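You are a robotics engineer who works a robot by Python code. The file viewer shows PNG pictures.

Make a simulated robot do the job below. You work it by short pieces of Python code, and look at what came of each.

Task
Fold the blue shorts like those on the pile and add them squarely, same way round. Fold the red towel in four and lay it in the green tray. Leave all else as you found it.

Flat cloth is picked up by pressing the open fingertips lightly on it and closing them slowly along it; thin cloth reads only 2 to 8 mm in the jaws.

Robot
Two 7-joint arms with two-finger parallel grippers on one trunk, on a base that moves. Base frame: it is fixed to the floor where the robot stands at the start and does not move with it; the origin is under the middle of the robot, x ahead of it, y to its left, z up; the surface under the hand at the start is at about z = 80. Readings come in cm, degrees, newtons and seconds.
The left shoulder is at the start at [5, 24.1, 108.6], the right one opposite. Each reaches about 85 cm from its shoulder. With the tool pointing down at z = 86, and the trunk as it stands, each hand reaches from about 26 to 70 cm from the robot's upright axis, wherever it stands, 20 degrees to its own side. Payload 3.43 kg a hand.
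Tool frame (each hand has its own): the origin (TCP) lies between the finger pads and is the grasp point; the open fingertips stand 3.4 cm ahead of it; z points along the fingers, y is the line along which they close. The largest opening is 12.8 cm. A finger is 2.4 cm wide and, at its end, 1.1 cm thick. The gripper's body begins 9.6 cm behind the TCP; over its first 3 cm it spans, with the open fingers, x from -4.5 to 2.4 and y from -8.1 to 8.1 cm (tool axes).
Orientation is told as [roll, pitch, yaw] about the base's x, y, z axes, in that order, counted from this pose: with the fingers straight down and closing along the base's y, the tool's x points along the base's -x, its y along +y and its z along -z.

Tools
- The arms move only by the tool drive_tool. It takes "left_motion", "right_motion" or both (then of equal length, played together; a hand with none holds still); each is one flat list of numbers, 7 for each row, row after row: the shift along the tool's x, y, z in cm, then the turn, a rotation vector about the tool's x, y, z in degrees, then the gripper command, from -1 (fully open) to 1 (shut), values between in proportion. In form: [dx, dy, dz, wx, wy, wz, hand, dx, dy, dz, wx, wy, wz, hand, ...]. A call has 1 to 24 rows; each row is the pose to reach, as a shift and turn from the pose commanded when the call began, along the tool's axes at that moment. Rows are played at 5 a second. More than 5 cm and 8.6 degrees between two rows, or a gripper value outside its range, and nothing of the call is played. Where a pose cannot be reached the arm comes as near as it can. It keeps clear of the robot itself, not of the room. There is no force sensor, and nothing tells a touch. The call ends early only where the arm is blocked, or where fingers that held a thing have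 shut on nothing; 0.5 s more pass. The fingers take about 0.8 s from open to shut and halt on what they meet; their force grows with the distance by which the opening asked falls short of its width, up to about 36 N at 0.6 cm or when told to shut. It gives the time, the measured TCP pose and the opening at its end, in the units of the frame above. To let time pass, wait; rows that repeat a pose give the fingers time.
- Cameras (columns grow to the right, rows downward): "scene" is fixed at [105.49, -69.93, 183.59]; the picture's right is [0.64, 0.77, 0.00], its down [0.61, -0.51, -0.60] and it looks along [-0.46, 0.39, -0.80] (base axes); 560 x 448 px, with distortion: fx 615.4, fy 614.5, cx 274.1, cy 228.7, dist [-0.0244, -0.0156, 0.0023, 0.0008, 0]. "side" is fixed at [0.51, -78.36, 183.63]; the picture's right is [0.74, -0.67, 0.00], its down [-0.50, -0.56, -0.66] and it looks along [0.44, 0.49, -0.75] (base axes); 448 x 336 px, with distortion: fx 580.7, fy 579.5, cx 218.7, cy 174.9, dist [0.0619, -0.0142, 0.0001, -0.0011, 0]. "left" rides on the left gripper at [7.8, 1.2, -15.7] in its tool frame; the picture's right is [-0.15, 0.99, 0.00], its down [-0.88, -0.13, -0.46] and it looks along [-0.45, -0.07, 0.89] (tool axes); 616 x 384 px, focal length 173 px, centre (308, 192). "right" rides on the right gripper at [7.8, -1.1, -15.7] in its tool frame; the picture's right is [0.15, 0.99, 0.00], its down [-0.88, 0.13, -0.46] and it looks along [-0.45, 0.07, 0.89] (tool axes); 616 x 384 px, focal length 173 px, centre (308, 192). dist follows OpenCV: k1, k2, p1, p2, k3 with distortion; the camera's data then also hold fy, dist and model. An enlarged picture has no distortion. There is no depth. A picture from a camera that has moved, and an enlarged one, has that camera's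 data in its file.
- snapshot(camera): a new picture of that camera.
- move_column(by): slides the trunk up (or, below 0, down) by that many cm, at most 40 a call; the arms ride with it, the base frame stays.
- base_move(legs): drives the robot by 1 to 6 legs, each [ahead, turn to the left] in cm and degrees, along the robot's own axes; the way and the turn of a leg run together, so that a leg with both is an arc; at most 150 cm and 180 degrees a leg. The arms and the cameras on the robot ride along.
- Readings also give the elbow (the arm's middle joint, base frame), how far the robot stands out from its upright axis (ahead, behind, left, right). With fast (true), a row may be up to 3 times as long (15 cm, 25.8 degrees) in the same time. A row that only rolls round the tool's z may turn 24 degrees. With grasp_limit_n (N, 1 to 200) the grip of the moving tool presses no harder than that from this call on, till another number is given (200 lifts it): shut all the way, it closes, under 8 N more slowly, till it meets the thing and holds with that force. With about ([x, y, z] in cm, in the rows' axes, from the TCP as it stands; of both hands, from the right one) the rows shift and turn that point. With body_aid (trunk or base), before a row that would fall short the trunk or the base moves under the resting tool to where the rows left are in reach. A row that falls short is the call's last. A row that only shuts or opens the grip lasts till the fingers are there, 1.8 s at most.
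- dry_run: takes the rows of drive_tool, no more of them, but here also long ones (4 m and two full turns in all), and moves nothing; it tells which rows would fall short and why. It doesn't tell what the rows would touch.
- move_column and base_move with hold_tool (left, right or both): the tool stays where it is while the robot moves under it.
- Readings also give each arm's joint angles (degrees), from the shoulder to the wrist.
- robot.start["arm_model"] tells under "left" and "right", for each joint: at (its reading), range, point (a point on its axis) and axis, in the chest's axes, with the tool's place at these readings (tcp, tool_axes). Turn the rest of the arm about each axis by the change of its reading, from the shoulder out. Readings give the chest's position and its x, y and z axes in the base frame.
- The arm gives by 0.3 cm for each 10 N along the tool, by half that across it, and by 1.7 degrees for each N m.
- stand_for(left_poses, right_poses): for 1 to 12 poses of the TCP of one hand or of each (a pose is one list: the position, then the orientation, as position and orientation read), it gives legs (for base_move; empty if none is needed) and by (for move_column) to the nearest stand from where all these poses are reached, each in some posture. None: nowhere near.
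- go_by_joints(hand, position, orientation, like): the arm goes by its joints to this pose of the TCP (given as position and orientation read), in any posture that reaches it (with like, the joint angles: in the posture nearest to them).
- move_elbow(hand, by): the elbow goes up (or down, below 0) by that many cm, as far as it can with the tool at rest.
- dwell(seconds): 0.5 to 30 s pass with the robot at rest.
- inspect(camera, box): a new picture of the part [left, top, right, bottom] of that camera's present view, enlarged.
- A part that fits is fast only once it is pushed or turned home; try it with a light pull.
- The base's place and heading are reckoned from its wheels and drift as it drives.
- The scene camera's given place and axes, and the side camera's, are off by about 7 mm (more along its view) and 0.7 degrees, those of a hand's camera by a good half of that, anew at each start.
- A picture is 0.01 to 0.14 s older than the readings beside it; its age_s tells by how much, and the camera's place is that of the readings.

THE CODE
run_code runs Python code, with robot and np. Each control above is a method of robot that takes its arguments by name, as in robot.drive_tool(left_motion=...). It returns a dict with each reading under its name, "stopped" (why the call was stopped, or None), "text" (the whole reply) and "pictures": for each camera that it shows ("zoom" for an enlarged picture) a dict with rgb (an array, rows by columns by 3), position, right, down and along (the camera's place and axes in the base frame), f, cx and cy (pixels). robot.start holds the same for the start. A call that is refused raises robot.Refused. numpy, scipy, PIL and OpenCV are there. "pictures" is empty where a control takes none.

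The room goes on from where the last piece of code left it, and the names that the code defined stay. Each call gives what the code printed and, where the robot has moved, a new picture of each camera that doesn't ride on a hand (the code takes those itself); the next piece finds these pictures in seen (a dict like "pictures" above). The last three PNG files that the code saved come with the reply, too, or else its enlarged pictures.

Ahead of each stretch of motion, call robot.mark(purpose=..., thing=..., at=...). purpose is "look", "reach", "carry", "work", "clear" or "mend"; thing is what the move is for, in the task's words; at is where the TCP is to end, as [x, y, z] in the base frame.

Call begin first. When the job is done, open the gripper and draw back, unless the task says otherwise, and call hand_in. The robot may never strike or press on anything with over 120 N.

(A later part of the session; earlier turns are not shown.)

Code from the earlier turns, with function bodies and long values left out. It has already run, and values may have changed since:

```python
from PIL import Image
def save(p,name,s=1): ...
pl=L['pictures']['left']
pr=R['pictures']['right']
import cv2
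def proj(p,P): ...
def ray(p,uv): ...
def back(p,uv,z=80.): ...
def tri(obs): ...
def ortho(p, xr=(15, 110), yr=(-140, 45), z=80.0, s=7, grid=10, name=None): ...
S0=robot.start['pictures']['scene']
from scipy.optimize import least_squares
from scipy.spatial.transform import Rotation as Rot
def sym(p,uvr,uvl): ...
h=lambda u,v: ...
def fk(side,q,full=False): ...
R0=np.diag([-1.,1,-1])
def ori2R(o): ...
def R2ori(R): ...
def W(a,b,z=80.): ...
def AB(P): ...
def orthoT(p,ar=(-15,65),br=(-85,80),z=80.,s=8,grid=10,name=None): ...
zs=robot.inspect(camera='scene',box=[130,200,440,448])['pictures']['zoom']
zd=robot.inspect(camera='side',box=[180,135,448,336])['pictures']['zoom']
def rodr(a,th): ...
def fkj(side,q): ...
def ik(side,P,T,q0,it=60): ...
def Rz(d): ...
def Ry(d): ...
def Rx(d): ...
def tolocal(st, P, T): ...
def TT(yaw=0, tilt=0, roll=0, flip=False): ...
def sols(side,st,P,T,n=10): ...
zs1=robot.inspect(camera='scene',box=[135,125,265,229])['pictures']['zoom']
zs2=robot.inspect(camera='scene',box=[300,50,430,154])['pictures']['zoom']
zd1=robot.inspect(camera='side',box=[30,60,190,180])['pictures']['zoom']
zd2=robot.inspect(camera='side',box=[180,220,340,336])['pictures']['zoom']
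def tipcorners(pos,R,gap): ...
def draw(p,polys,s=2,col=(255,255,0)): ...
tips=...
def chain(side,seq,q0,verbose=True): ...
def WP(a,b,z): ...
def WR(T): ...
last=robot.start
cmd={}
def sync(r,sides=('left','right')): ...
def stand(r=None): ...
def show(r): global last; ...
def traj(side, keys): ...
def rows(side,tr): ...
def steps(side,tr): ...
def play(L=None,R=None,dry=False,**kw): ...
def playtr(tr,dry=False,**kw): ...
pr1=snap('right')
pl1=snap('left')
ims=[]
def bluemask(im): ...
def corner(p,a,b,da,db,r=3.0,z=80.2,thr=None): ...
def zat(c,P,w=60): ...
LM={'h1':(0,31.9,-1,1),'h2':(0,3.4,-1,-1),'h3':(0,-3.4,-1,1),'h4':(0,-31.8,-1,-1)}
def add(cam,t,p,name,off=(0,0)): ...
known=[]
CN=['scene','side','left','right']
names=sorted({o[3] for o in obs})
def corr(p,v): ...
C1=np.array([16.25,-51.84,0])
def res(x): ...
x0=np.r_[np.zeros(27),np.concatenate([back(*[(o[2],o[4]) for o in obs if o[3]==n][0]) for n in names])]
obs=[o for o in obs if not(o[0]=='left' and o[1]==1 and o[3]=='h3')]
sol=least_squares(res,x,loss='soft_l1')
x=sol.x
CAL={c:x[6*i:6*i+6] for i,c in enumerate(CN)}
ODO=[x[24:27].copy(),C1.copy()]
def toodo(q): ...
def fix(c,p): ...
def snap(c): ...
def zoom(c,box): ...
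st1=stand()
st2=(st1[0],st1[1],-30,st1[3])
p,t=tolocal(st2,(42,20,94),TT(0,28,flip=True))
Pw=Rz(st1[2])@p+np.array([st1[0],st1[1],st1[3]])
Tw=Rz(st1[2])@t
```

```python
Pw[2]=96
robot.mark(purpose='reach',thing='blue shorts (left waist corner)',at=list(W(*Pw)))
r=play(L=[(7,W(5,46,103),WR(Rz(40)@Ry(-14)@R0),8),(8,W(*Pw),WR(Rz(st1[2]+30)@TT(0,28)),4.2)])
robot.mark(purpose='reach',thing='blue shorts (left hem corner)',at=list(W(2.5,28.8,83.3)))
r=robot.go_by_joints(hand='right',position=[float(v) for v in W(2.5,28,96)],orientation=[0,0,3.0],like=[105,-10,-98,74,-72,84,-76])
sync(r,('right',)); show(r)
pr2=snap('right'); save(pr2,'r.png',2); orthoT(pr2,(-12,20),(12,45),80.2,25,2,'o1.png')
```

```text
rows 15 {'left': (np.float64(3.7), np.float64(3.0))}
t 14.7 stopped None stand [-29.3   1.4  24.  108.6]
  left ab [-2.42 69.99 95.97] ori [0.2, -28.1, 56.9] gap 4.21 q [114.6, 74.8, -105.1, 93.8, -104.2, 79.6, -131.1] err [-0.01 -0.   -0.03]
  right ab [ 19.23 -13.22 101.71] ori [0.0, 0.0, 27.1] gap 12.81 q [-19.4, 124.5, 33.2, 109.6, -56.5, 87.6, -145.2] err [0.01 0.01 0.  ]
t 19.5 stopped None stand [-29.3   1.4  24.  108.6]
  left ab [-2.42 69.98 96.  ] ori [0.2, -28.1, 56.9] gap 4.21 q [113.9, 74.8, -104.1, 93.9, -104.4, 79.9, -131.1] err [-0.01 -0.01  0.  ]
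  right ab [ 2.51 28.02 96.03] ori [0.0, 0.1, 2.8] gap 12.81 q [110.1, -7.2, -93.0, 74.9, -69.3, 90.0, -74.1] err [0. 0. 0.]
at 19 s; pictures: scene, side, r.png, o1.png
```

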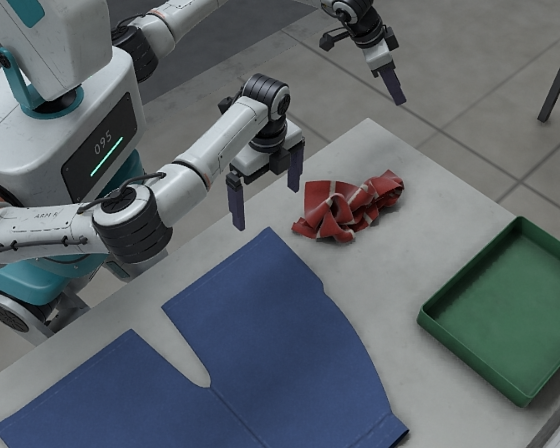

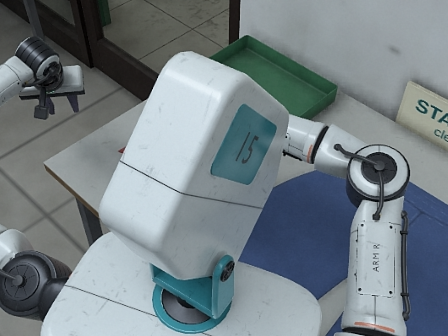

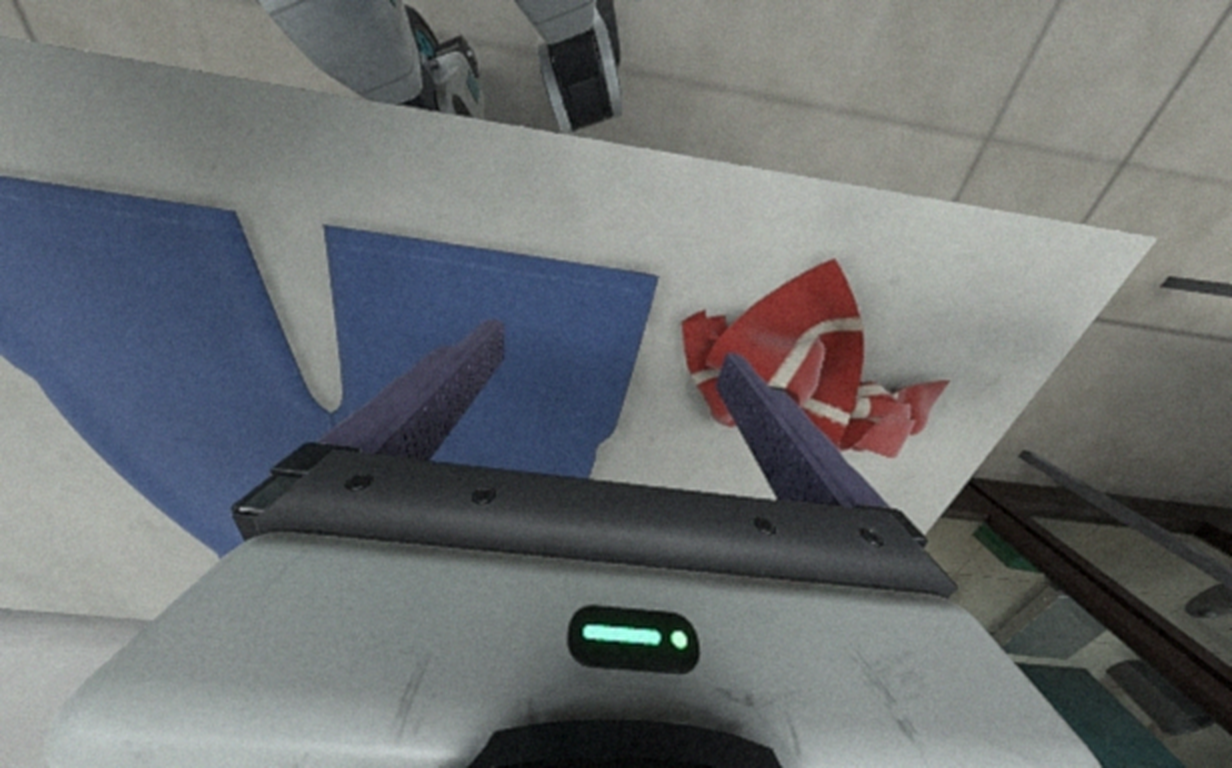

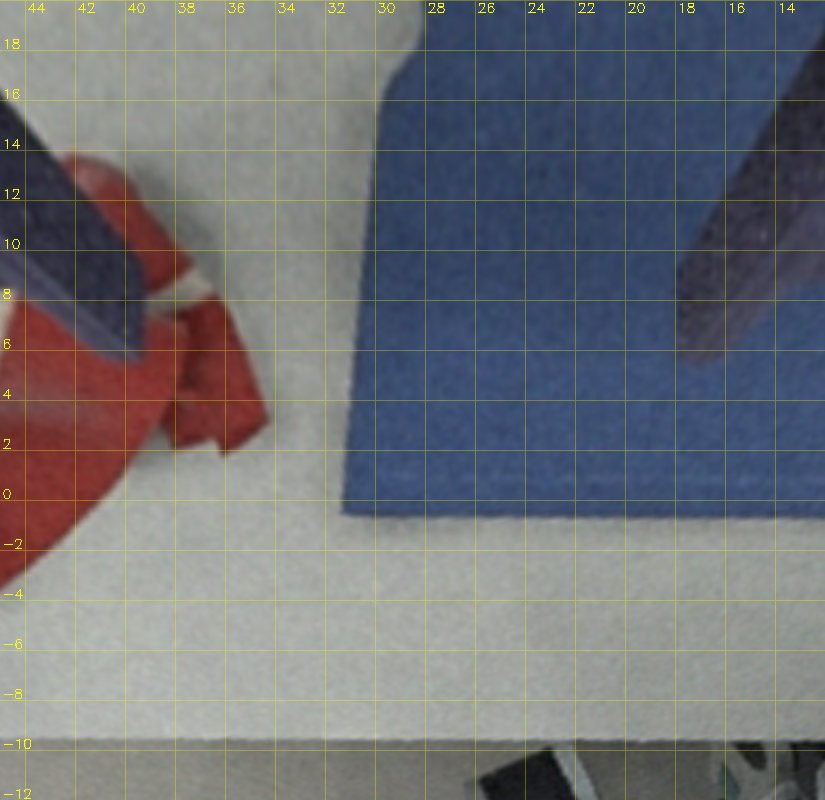

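```python
r=play(R=[(5,W(2.2,28.5,85.2),WR(TT()),4.0),(4,W(2.2,28.5,83.2),None,4.0),(1,None,None,None)])
z=zat('right',W(2.2,28.5,80),130); save(z,'z1.png',1.5)
z=zat('scene',W(2.2,28.5,81),80); save(z,'z2.png',1.5)
```

```text
rows 10 {'right': (np.float64(3.0), np.float64(0.0))}
t 21.5 stopped None stand [-29.3   1.4  24.  108.6]
  left ab [-2.45 69.94 96.04] ori [0.2, -28.1, 56.9] gap 4.21 q [113.9, 74.8, -104.2, 93.9, -104.4, 79.9, -131.1] err [-0.04 -0.05  0.04]
  right ab [ 2.2  28.51 83.62] ori [0.0, -0.3, 3.2] gap 4.03 q [98.6, -8.9, -102.3, 77.6, -78.7, 78.8, -71.5] err [-0.01  0.01  0.42]
at 22 s; pictures: scene, side, z1.png, z2.png
```

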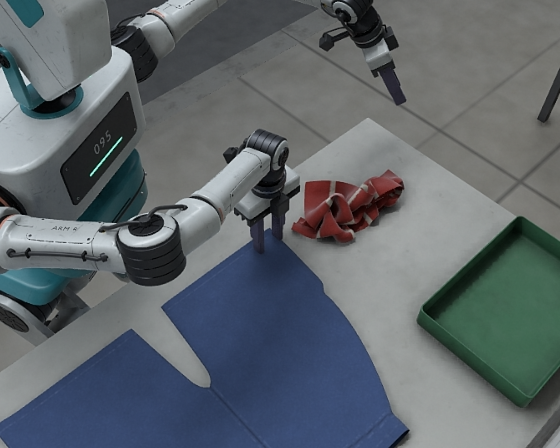

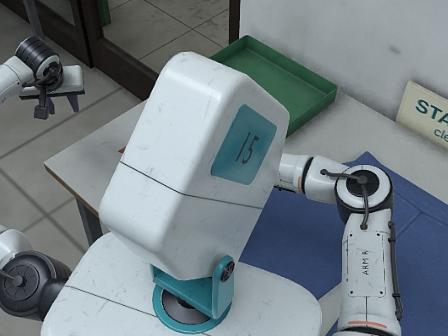

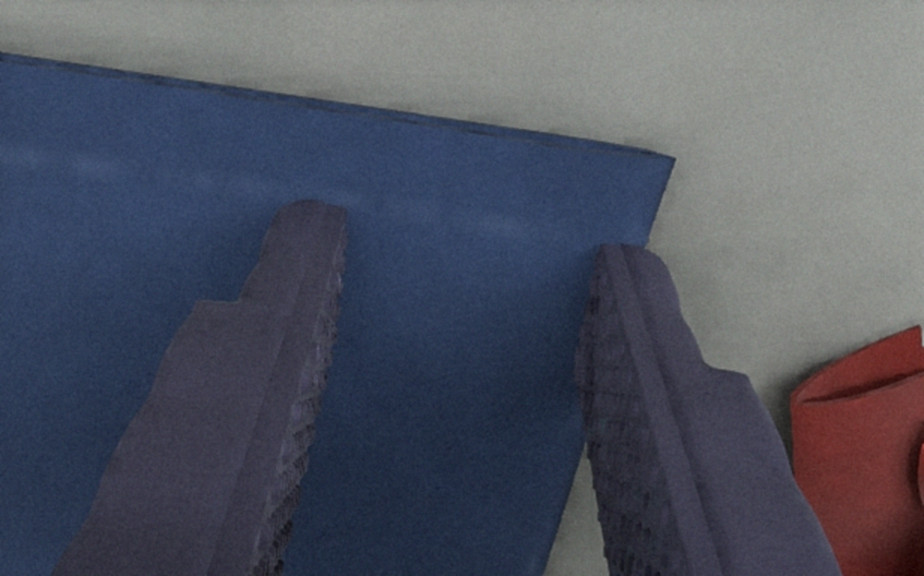

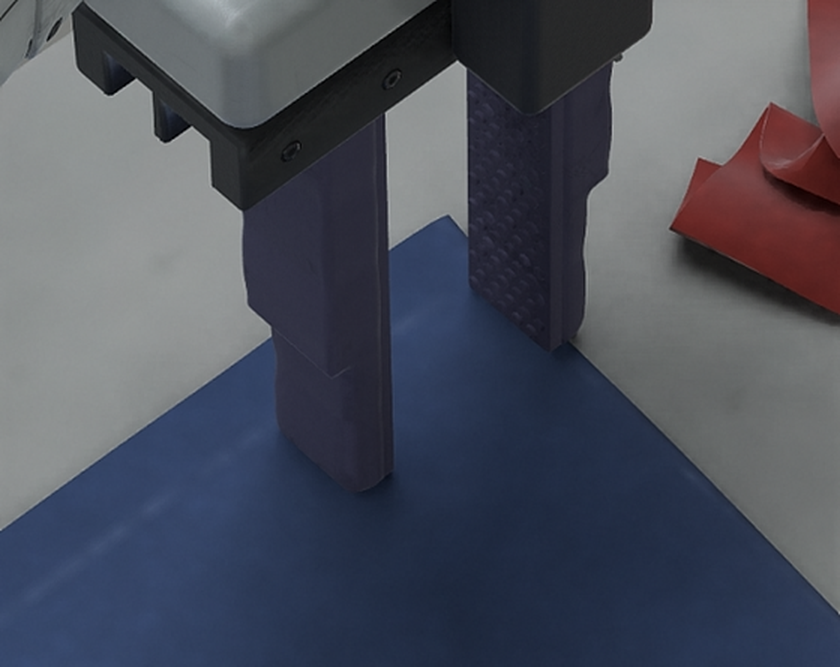

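```python
r=play(R=[(1,W(2.2,28.5,83.4),None,3.5),(4,W(2.2,27.4,83.4),None,1.3),(1,W(2.2,27.0,83.4),None,0),(3,W(2.2,26.8,83.45),None,0)])
z=zat('right',W(2.2,27,80),130); save(z,'z1.png',1.5)
z=zat('scene',W(2.2,27,81),80); save(z,'z2.png',1.5)
```

```text
rows 9 {'right': (np.float64(0.4), np.float64(0.0))}
t 23.9 stopped None stand [-29.3   1.4  24.  108.6]
  left ab [-2.43 69.97 96.01] ori [0.2, -28.1, 56.9] gap 4.21 q [113.9, 74.8, -104.2, 93.9, -104.4, 79.9, -131.1] err [-0.02 -0.02  0.01]
  right ab [ 2.22 26.91 83.67] ori [0.2, 0.0, 3.3] gap 0.41 q [99.1, -5.7, -102.3, 82.7, -79.2, 78.0, -69.9] err [0.02 0.11 0.22]
at 24 s; pictures: scene, side, z1.png, z2.png
```

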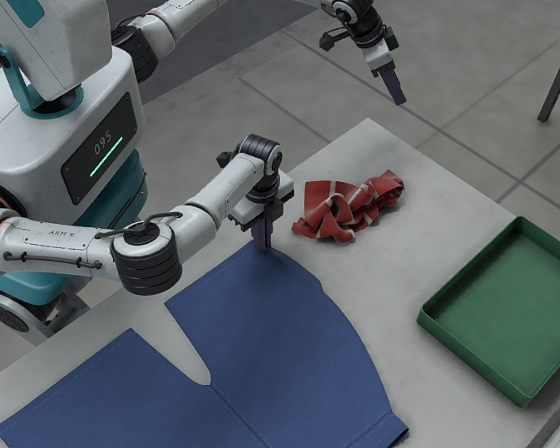

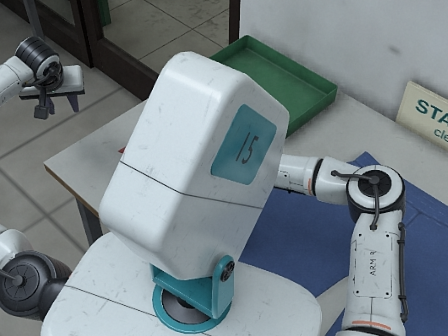

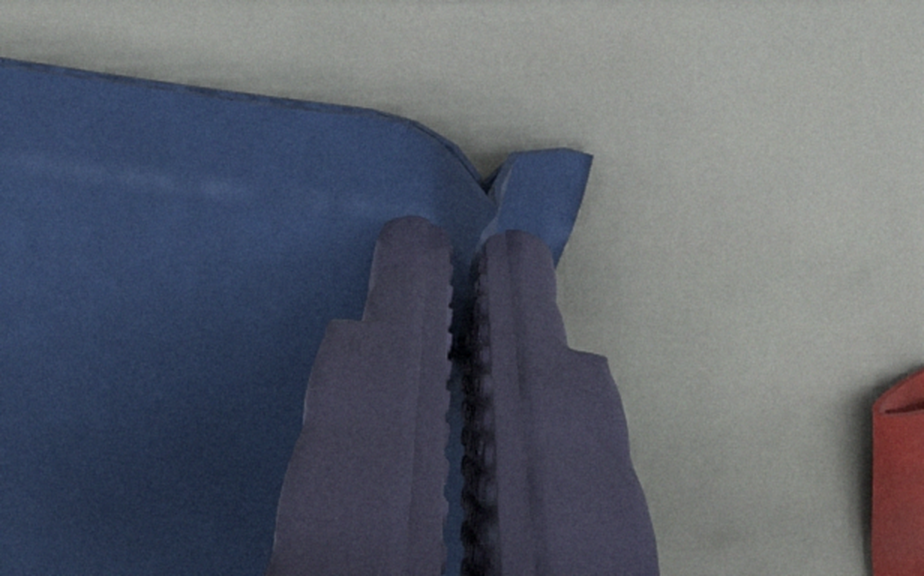

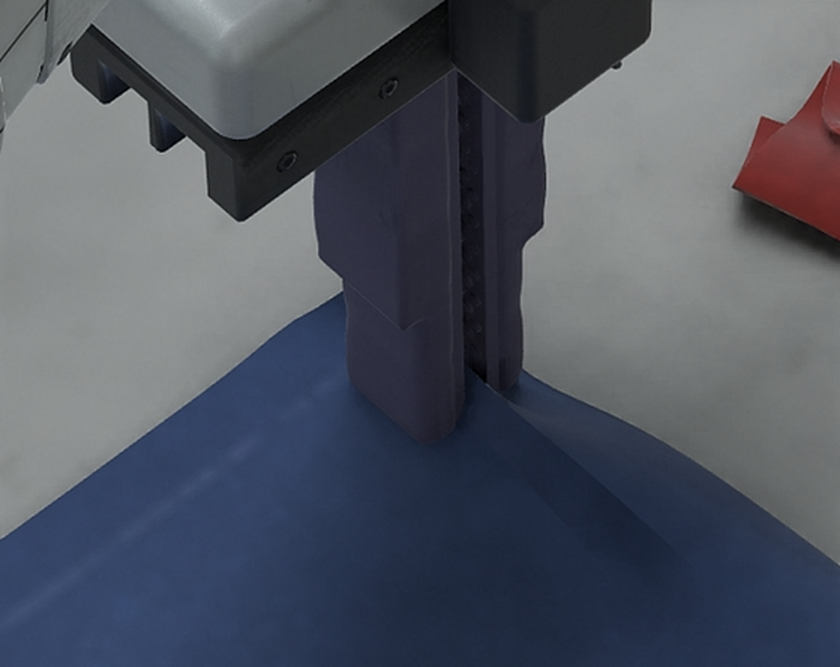

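```python
def asif(st_future,P,T):
    # the pose that is, to the robot now, what (P,T) will be to the robot at st_future
    p,t=tolocal(st_future,P,T); s=stand()
    Pn=Rz(s[2])@p+np.array([s[0],s[1],s[3]]); return W(*Pn),WR(Rz(s[2])@t)
def dry(side,poses):
    tr=[(P,Rm,cmd[side][2]) for P,Rm in poses]
    r=robot.dry_run(**{side+'_motion':rows(side,tr)}); print(r['text']); return r
s=stand()
for th in(-30,-25):
  s2=(s[0],s[1],th,s[3])
  for b in(9,6):
    print('--',th,b)
    dry('right',[(W(9,b,95),WR(TT(roll=30)))]+[asif((s[0],s[1],t,s[3]),(9,b,95),TT(roll=30)) for t in(10,-5,-20,th)]+[asif(s2,(3,0,102),TT(roll=30)),asif(s2,(2,-15,97),TT(roll=30)),asif(s2,(2,-30,84),TT(roll=30))])
  dry('left',[asif(s2,(45,17,83.5),TT(0,30)),asif(s2,(45,0,95),TT(0,38)),asif(s2,(45,-17,84),TT(0,42))])
```

```text
-- -30 9
every row is in reach
-- -30 6
every row is in reach
every row is in reach
-- -25 9
every row is in reach
-- -25 6
every row is in reach
every row is in reach
at 24 s; pictures: scene, side
```

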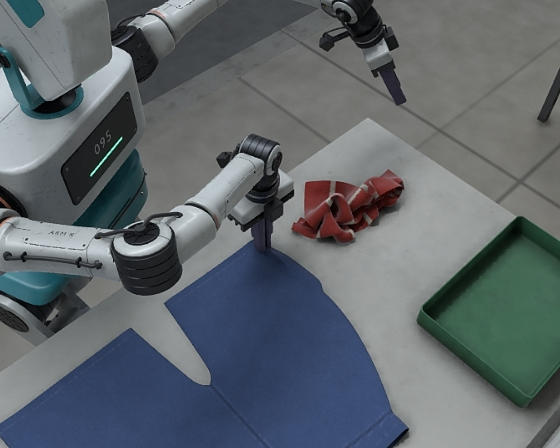

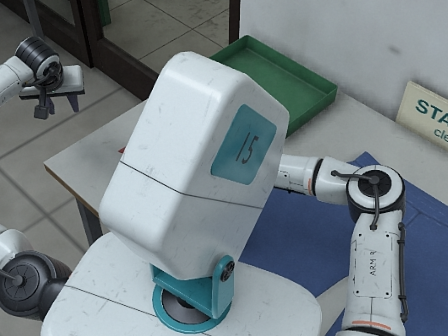

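```python
robot.mark(purpose='work',thing='blue shorts (fold left leg over)',at=list(W(8,9,96)))
r=play(R=[(3,W(2.8,25.5,87),WR(TT(roll=3)),0),(4,W(5,18.5,93.5),WR(TT(roll=16)),0),(4,W(8,9,96),WR(TT(roll=30)),0)])
if r['right_finger_gap']>.15:
    r=robot.base_move(legs=[[0,float(-26-stand()[2])]],hold_tool='right'); sync(r); show(r)
    pl2=snap('left'); save(pl2,'l.png',2); pr2=snap('right'); save(pr2,'r.png',2)
    orthoT(snap('scene'),(-12,55),(-40,45),80.2,12,5,'o1.png')
```

```text
rows 11 {'right': (np.float64(2.8), np.float64(3.5))}
t 26.7 stopped None stand [-29.3   1.4  24.1 108.6]
  left ab [-2.44 70.02 95.98] ori [0.1, -28.0, 57.0] gap 4.21 q [113.8, 74.9, -104.2, 93.9, -104.4, 79.8, -131.1] err [-0.03  0.03 -0.02]
  right ab [ 8.01  9.07 95.96] ori [29.5, -0.1, 3.1] gap 0.41 q [106.5, 53.6, -90.5, 130.9, -80.7, 64.3, -77.0] err [ 0.    0.07 -0.04]
t 34.8 stopped None stand [-29.1   1.5 -26.6 108.7]
  left ab [40.7  24.03 95.97] ori [0.0, -28.1, 6.3] gap 4.21 q [112.8, 74.9, -103.0, 93.8, -104.6, 79.8, -131.1] err [0. 0. 0.]
  right ab [ 8.1   8.58 95.98] ori [30.2, -0.3, 2.3] gap 0.41 q [98.6, -8.5, -84.4, 83.7, -70.1, 67.4, -114.9] err [0. 0. 0.]
at 35 s; pictures: scene, side, l.png, r.png, o1.png
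```

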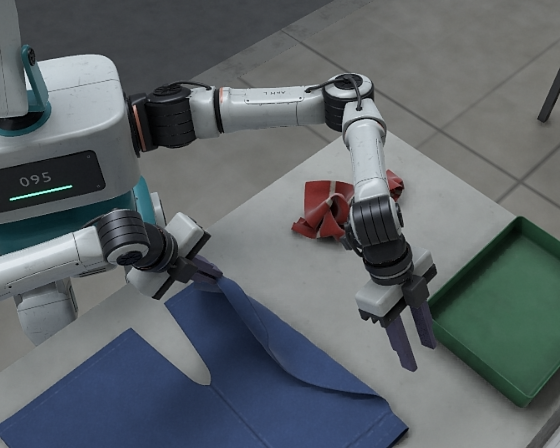

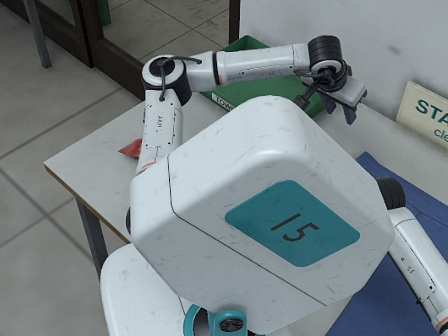

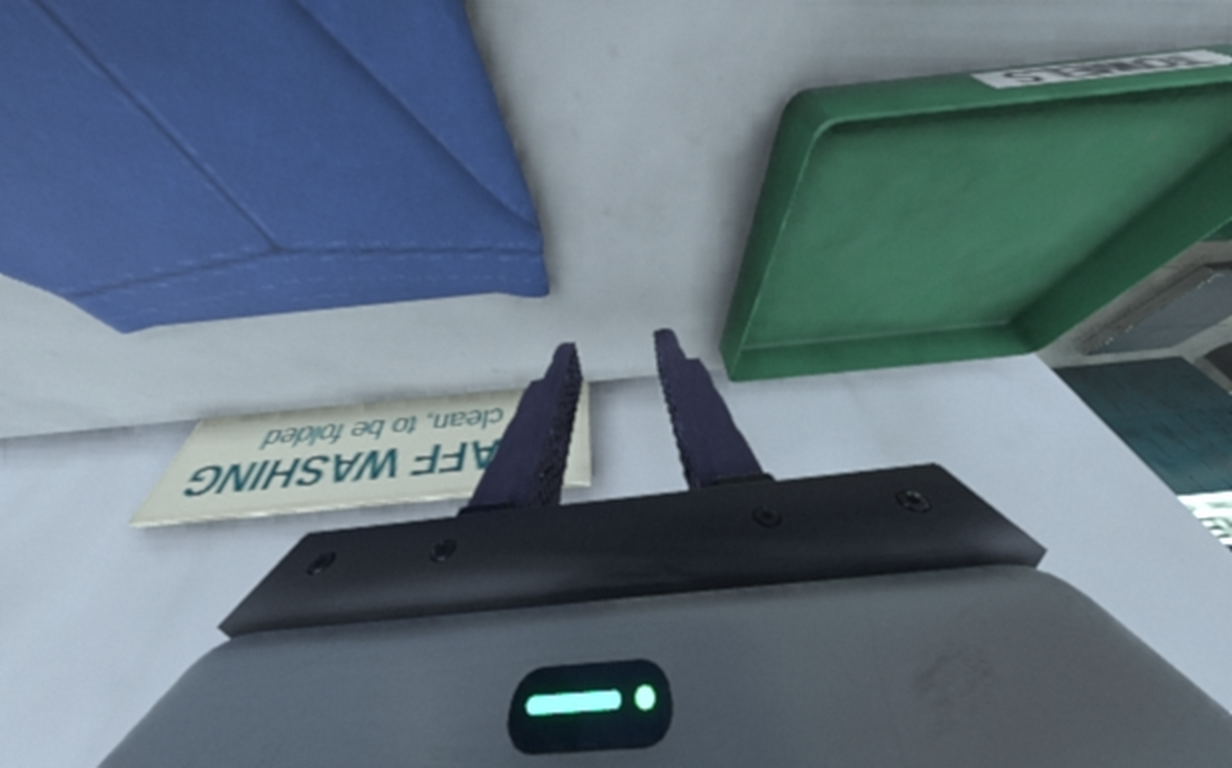

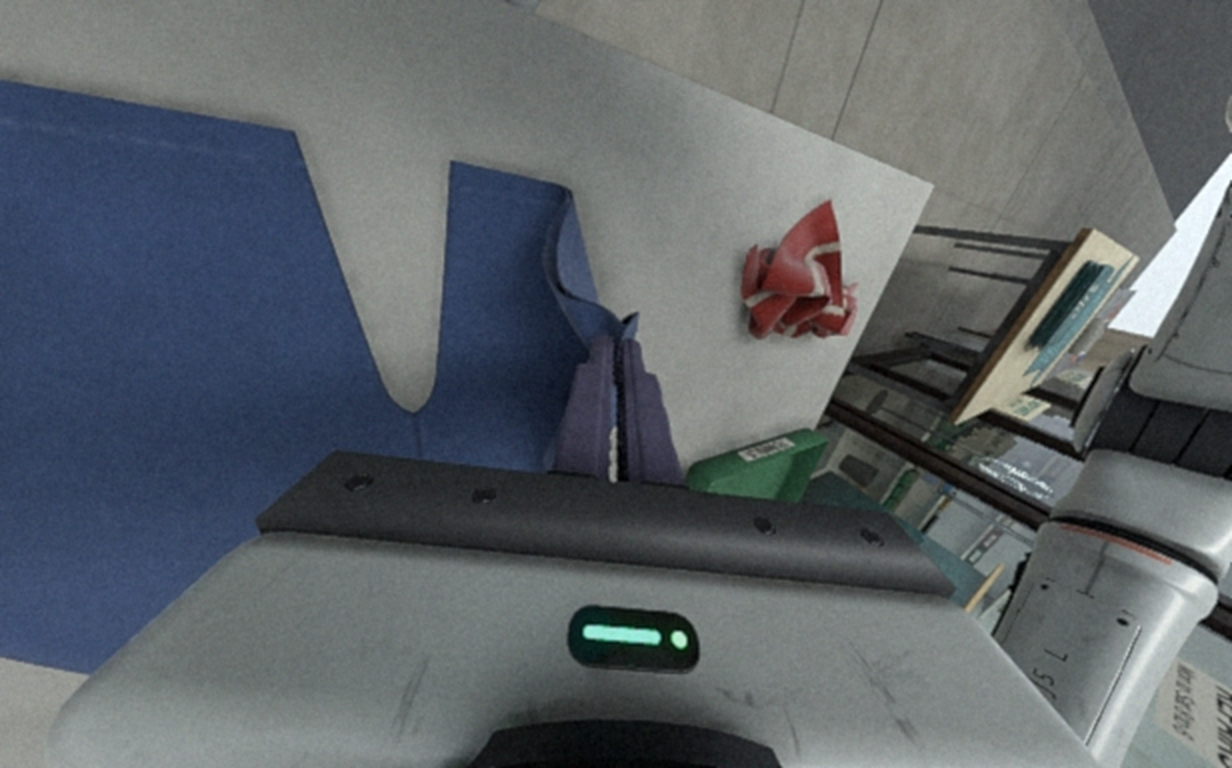

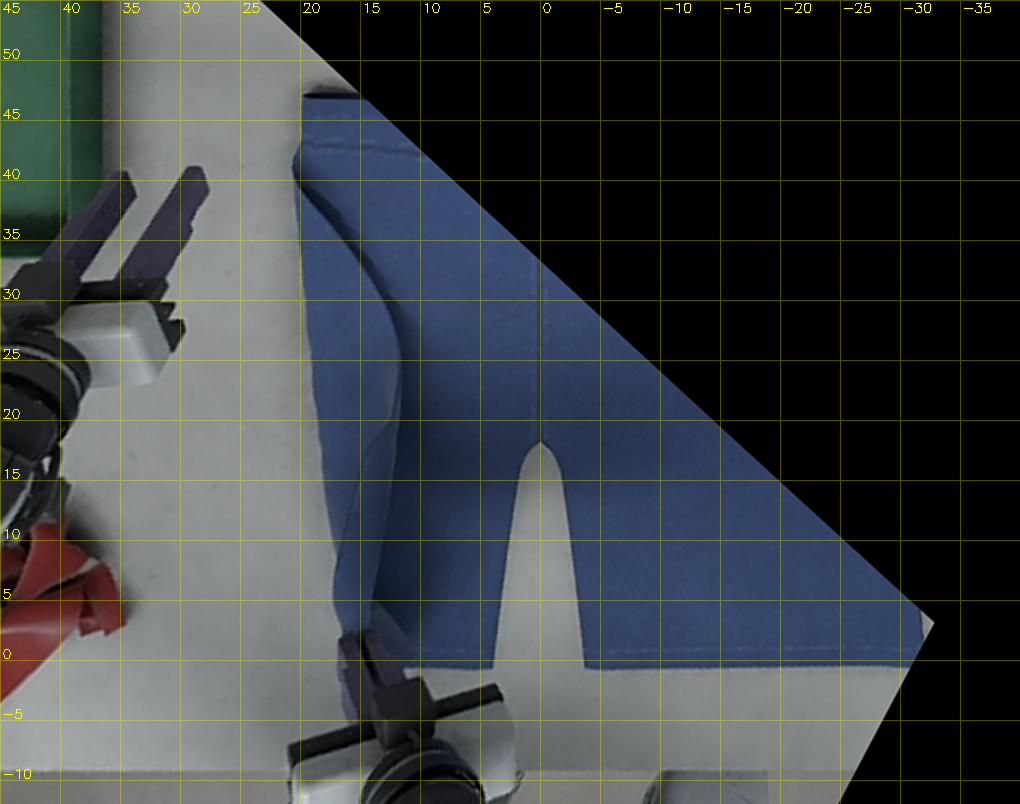

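```python
zl=zoom('left',[215,85,315,170]); save(zl,'z1.png',1.5)
orthoT(pl2,(25,55),(-28,30),81.3,20,2,'o1.png')
orthoT(pr2,(-12,25),(-35,15),80.2,20,2,'o2.png')
print(AB(back(pr2,(933/2,184/2),80)))
print(AB(back(pl2,(549/2,295/2),81.5)),AB(back(pl2,(125/2,332/2),81.5)))
```

```text
[-8.82671408 71.14201737 80.        ]
[47.05263368 18.6470868  81.5       ] [ 46.22740826 -18.37799203  81.5       ]
at 35 s; pictures: z1.png, o1.png, o2.png
```

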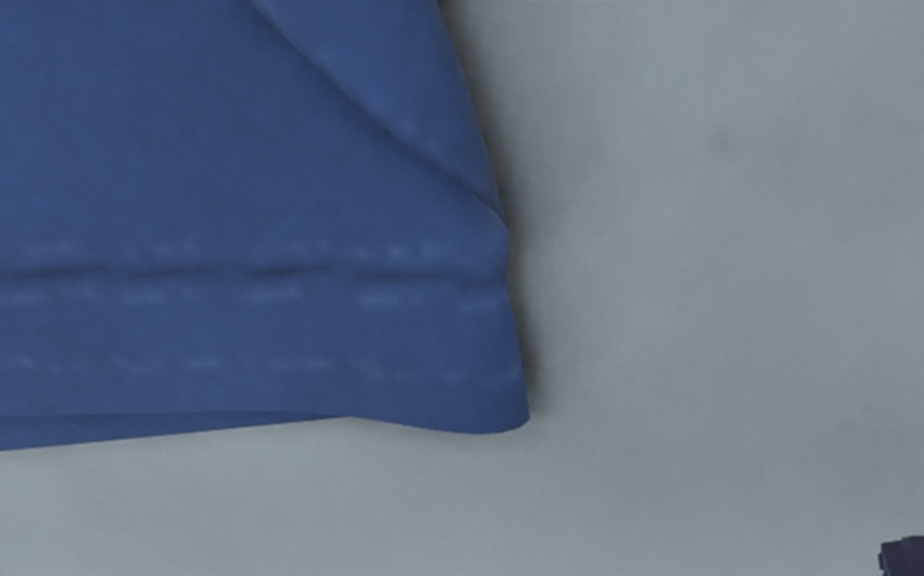

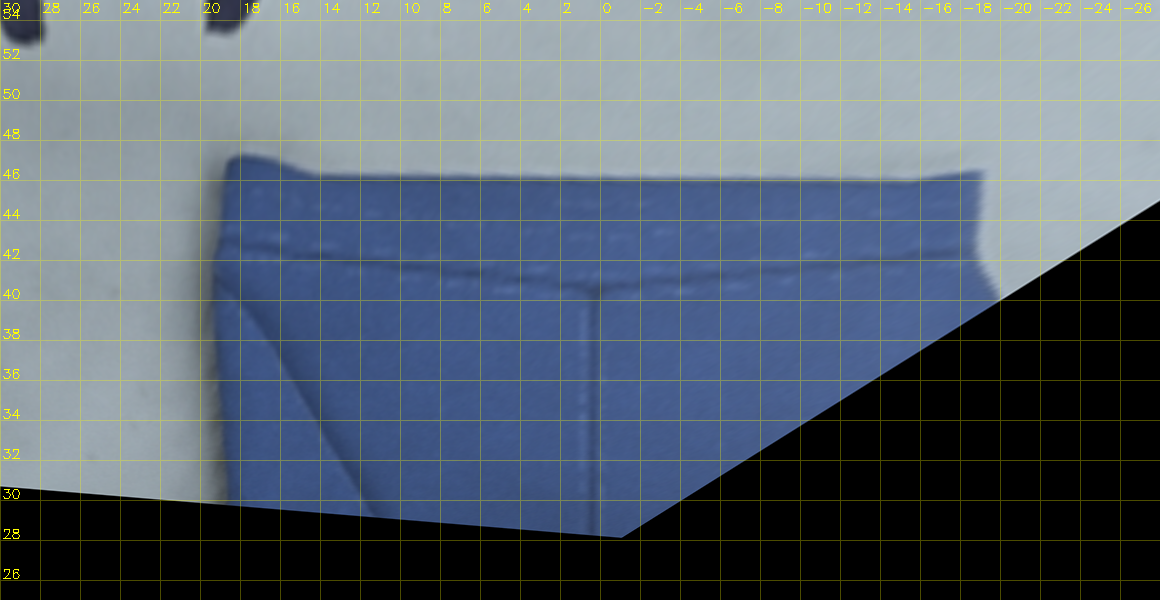

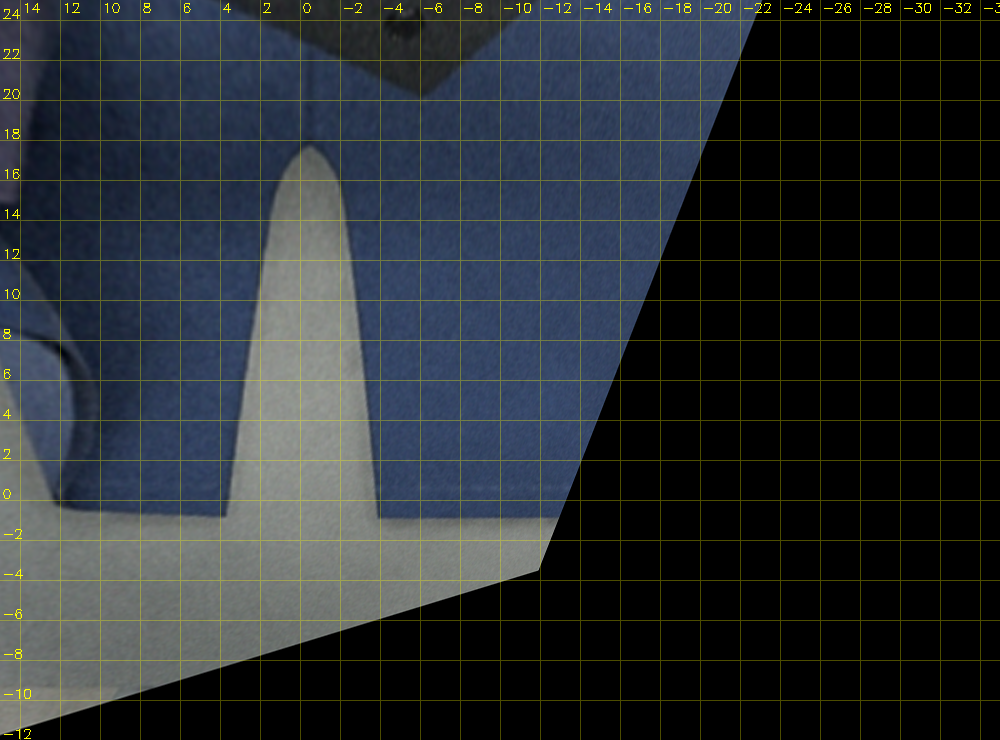

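```python
robot.mark(purpose='reach',thing='blue shorts (left waist corner)',at=list(W(43.7,16.2,83.5)))
T30=WR(TT(0,30))
r=play(L=[(6,W(43.7,16.3,86),T30,4.0),(3,W(43.7,16.2,83.45),None,4.0),(1,None,None,4.0),(5,W(43.7,15.3,83.45),None,1.3),(1,W(43.7,14.9,83.45),None,0),(3,W(43.7,14.7,83.5),None,0)])
z=zat('left',W(44.3,15,80.5),140); save(z,'z1.png',1.5)
z=zat('scene',W(44,15,81),80); save(z,'z2.png',1.5)
```

```text
rows 19 {'left': (np.float64(3.0), np.float64(0.6))}
t 39.4 stopped None stand [-29.1   1.5 -26.6 108.7]
  left ab [43.73 14.78 83.83] ori [0.0, -30.6, 3.0] gap 0.87 q [97.4, 61.1, -108.6, 88.2, -113.4, 61.2, -117.6] err [0.03 0.08 0.33]
  right ab [ 8.05  8.57 96.01] ori [30.2, -0.4, 2.3] gap 0.41 q [98.5, -8.4, -84.4, 83.7, -70.1, 67.4, -114.9] err [-0.05 -0.01  0.03]
at 39 s; pictures: scene, side, z1.png, z2.png
```

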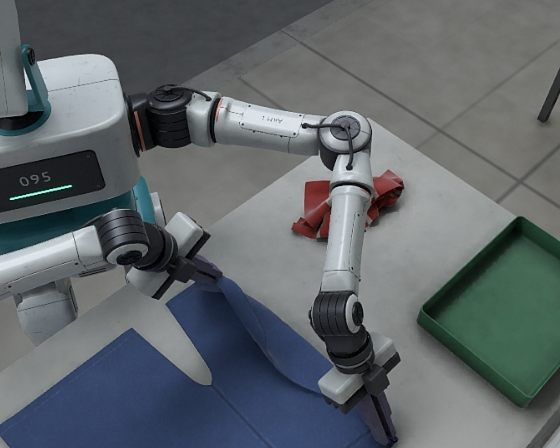

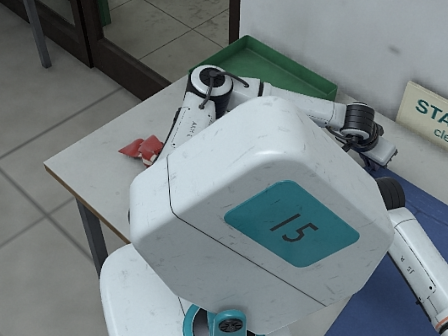

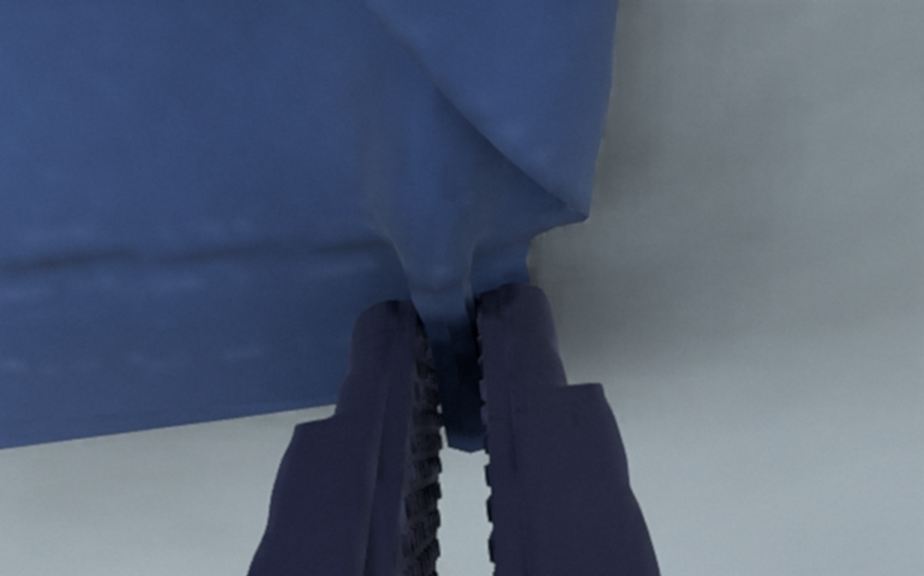

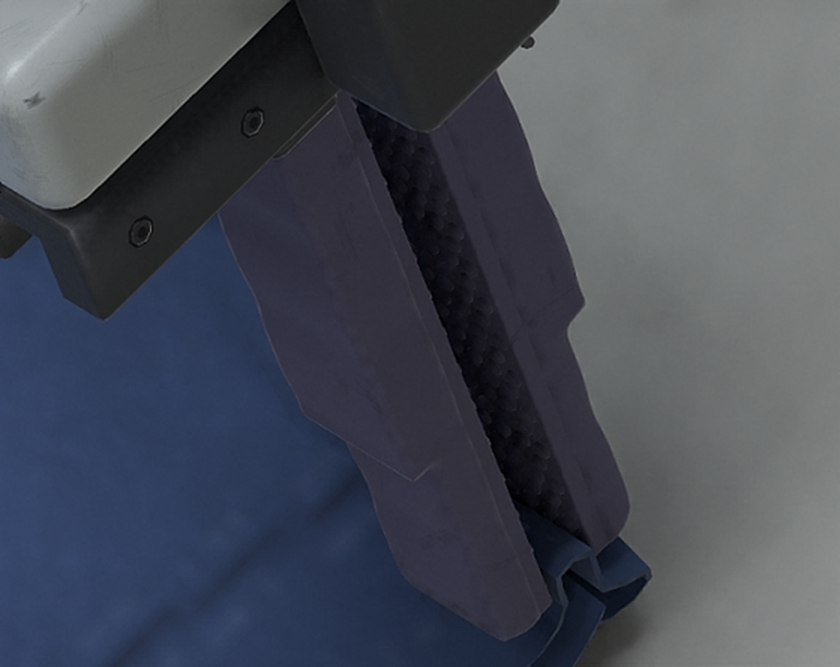

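```python
def tip(a,b,z,T): 
    Rm=WR(T); return W(a,b,z)-3.4*Rm[:,2],Rm
def K(n,a,b,z,T,g=None): P,Rm=tip(a,b,z,T); return (n,P,Rm,g)
def tipnow(s,r=None):
    r=r or last; return AB(np.array(r[s+'_position'])+3.4*ori2R(r[s+'_orientation'])[:,2]).round(2)
print(tipnow('left'),tipnow('right'))
Lk=[K(4,45.3,12,86.2,TT(0,31,3)),K(3,45.2,6.7,91,TT(0,33,6)),K(3,45.2,-.5,92.8,TT(0,35,10)),K(4,45.2,-7.7,91.2,TT(0,38,12)),K(4,45.2,-13,86.8,TT(0,40,12)),K(5,45.2,-15.2,82.3,TT(0,41,12))]
Rk=[K(4,5.5,7.5,98.5,TT(roll=30)),K(3,3.5,4,102,TT(roll=30)),K(3,2.5,-1.8,103,TT(roll=32)),K(4,2.3,-13.8,100,TT(roll=35)),K(4,2.1,-23.4,91.5,TT(roll=38)),K(5,2.0,-27.2,82.2,TT(roll=40))]
r=play(L=Lk,R=Rk,dry=True)
```

```text
[45.46 14.78 80.9 ] [ 8.09 10.28 93.07]
rows 23 {'left': (np.float64(2.7), np.float64(1.5)), 'right': (np.float64(3.6), np.float64(0.8))}
every row is in reach
at 39 s; pictures: scene, side
```

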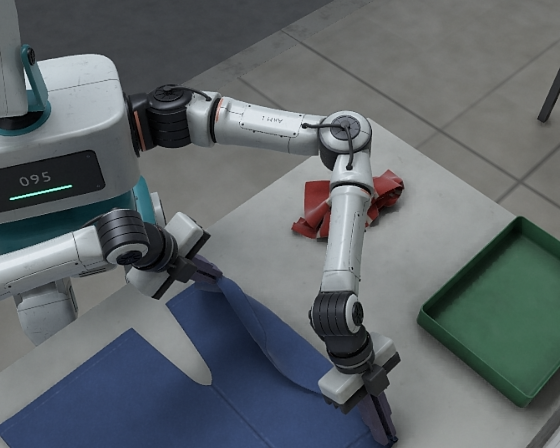

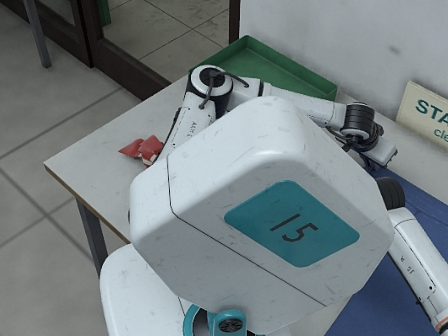

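```python
robot.mark(purpose='work',thing='blue shorts (fold left half onto right half)',at=list(Rk[-1][1]))
r=play(L=Lk,R=Rk)
pl3=snap('left'); save(pl3,'l.png',2); pr3=snap('right'); save(pr3,'r.png',2)
orthoT(snap('scene'),(-12,55),(-40,45),80.4,12,5,'o1.png')
```

```text
rows 23 {'left': (np.float64(2.7), np.float64(1.5)), 'right': (np.float64(3.6), np.float64(0.8))}
t 44.5 stopped None stand [-29.1   1.5 -26.6 108.7]
  left ab [ 42.92 -15.77  84.85] ori [15.6, -40.0, -7.3] gap 0.87 q [90.7, 2.3, -110.0, 42.8, -118.4, 72.7, -107.5] err [-0.04 -0.04  0.04]
  right ab [  2.06 -29.36  84.83] ori [39.6, 0.0, 3.0] gap 0.41 q [71.3, 49.4, -74.5, 95.1, -63.9, 80.8, -165.1] err [0.05 0.03 0.03]
at 45 s; pictures: scene, side, l.png, r.png, o1.png
```

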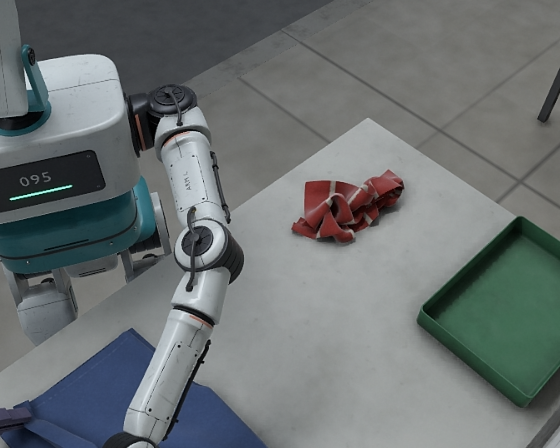

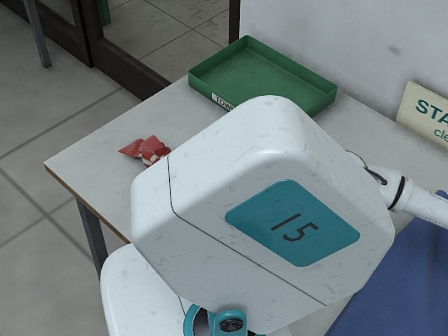

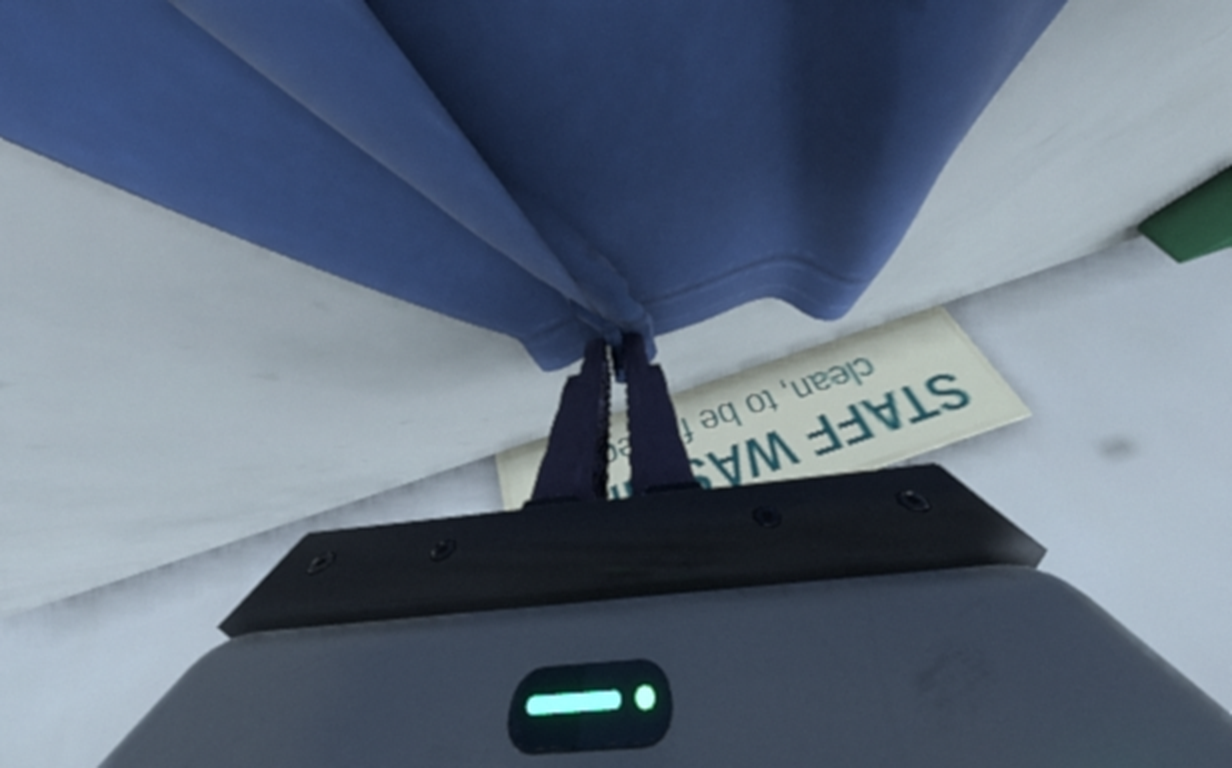

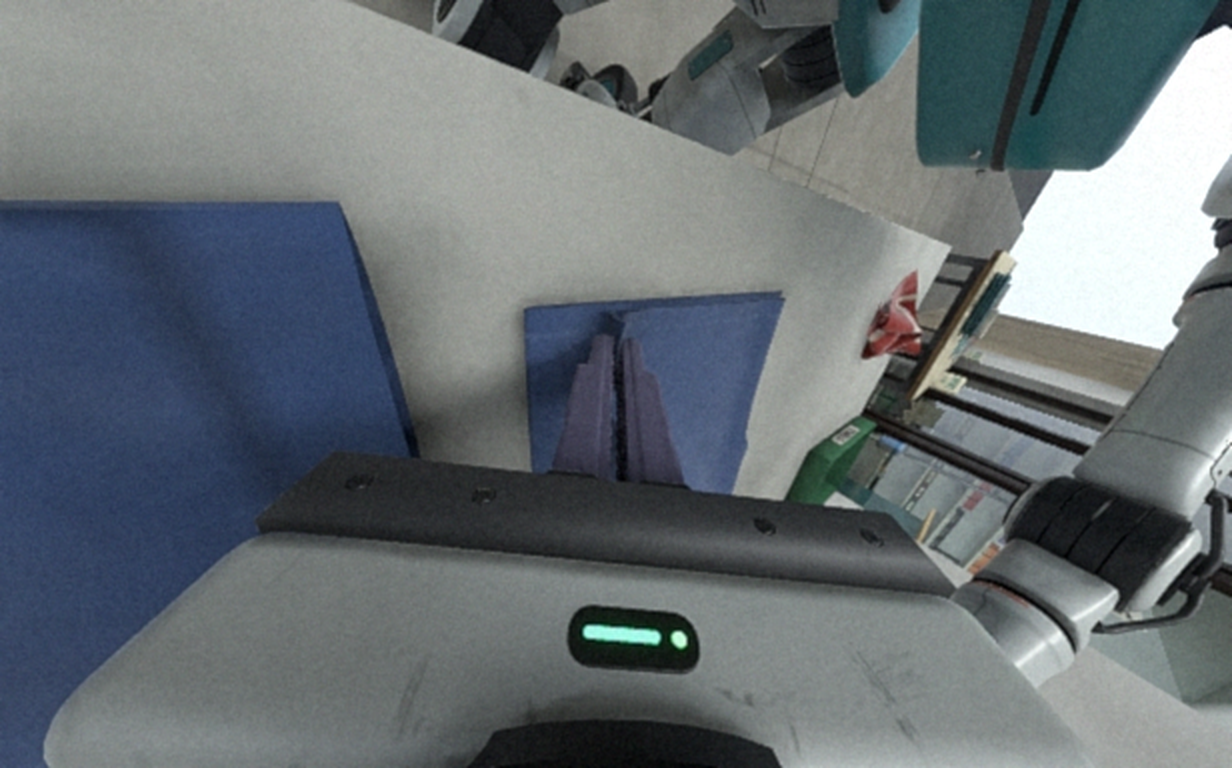

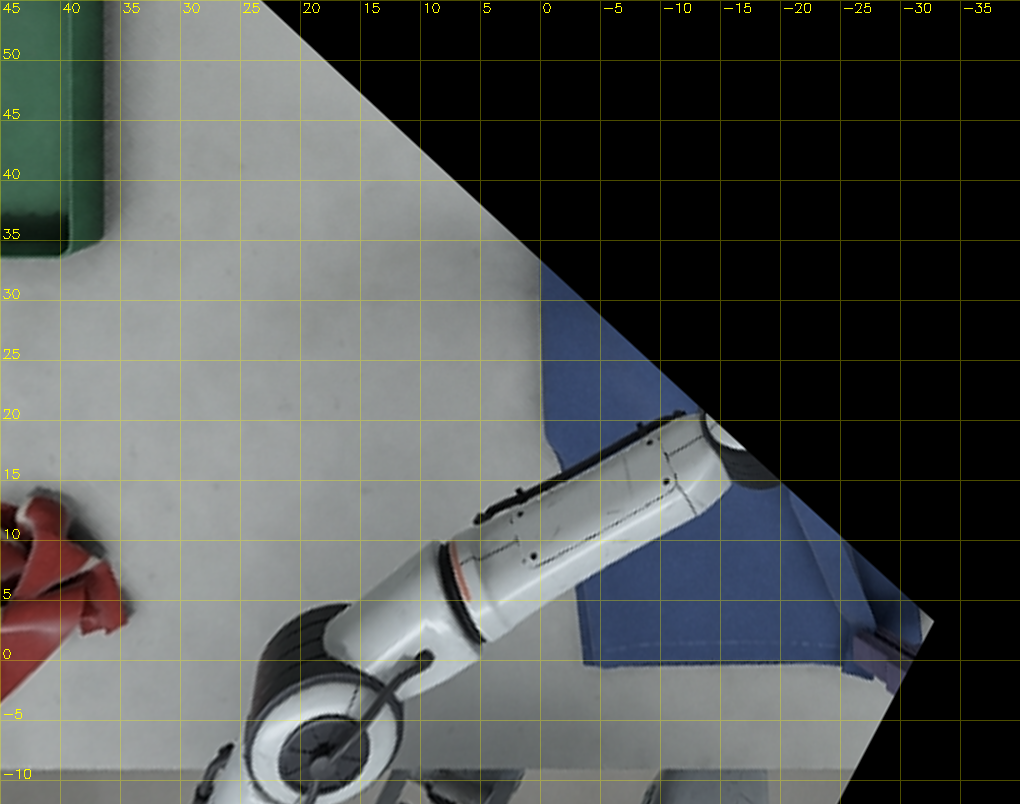

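```python
z=zoom('scene',[0,365,110,448]); save(z,'z1.png',1.8)
z=zoom('left',[60,0,360,200]); save(z,'z2.png',1.8)
z=zoom('right',[250,130,410,230]); save(z,'z3.png',1.8)
```

```text
at 45 s; pictures: z1.png, z2.png, z3.png
```

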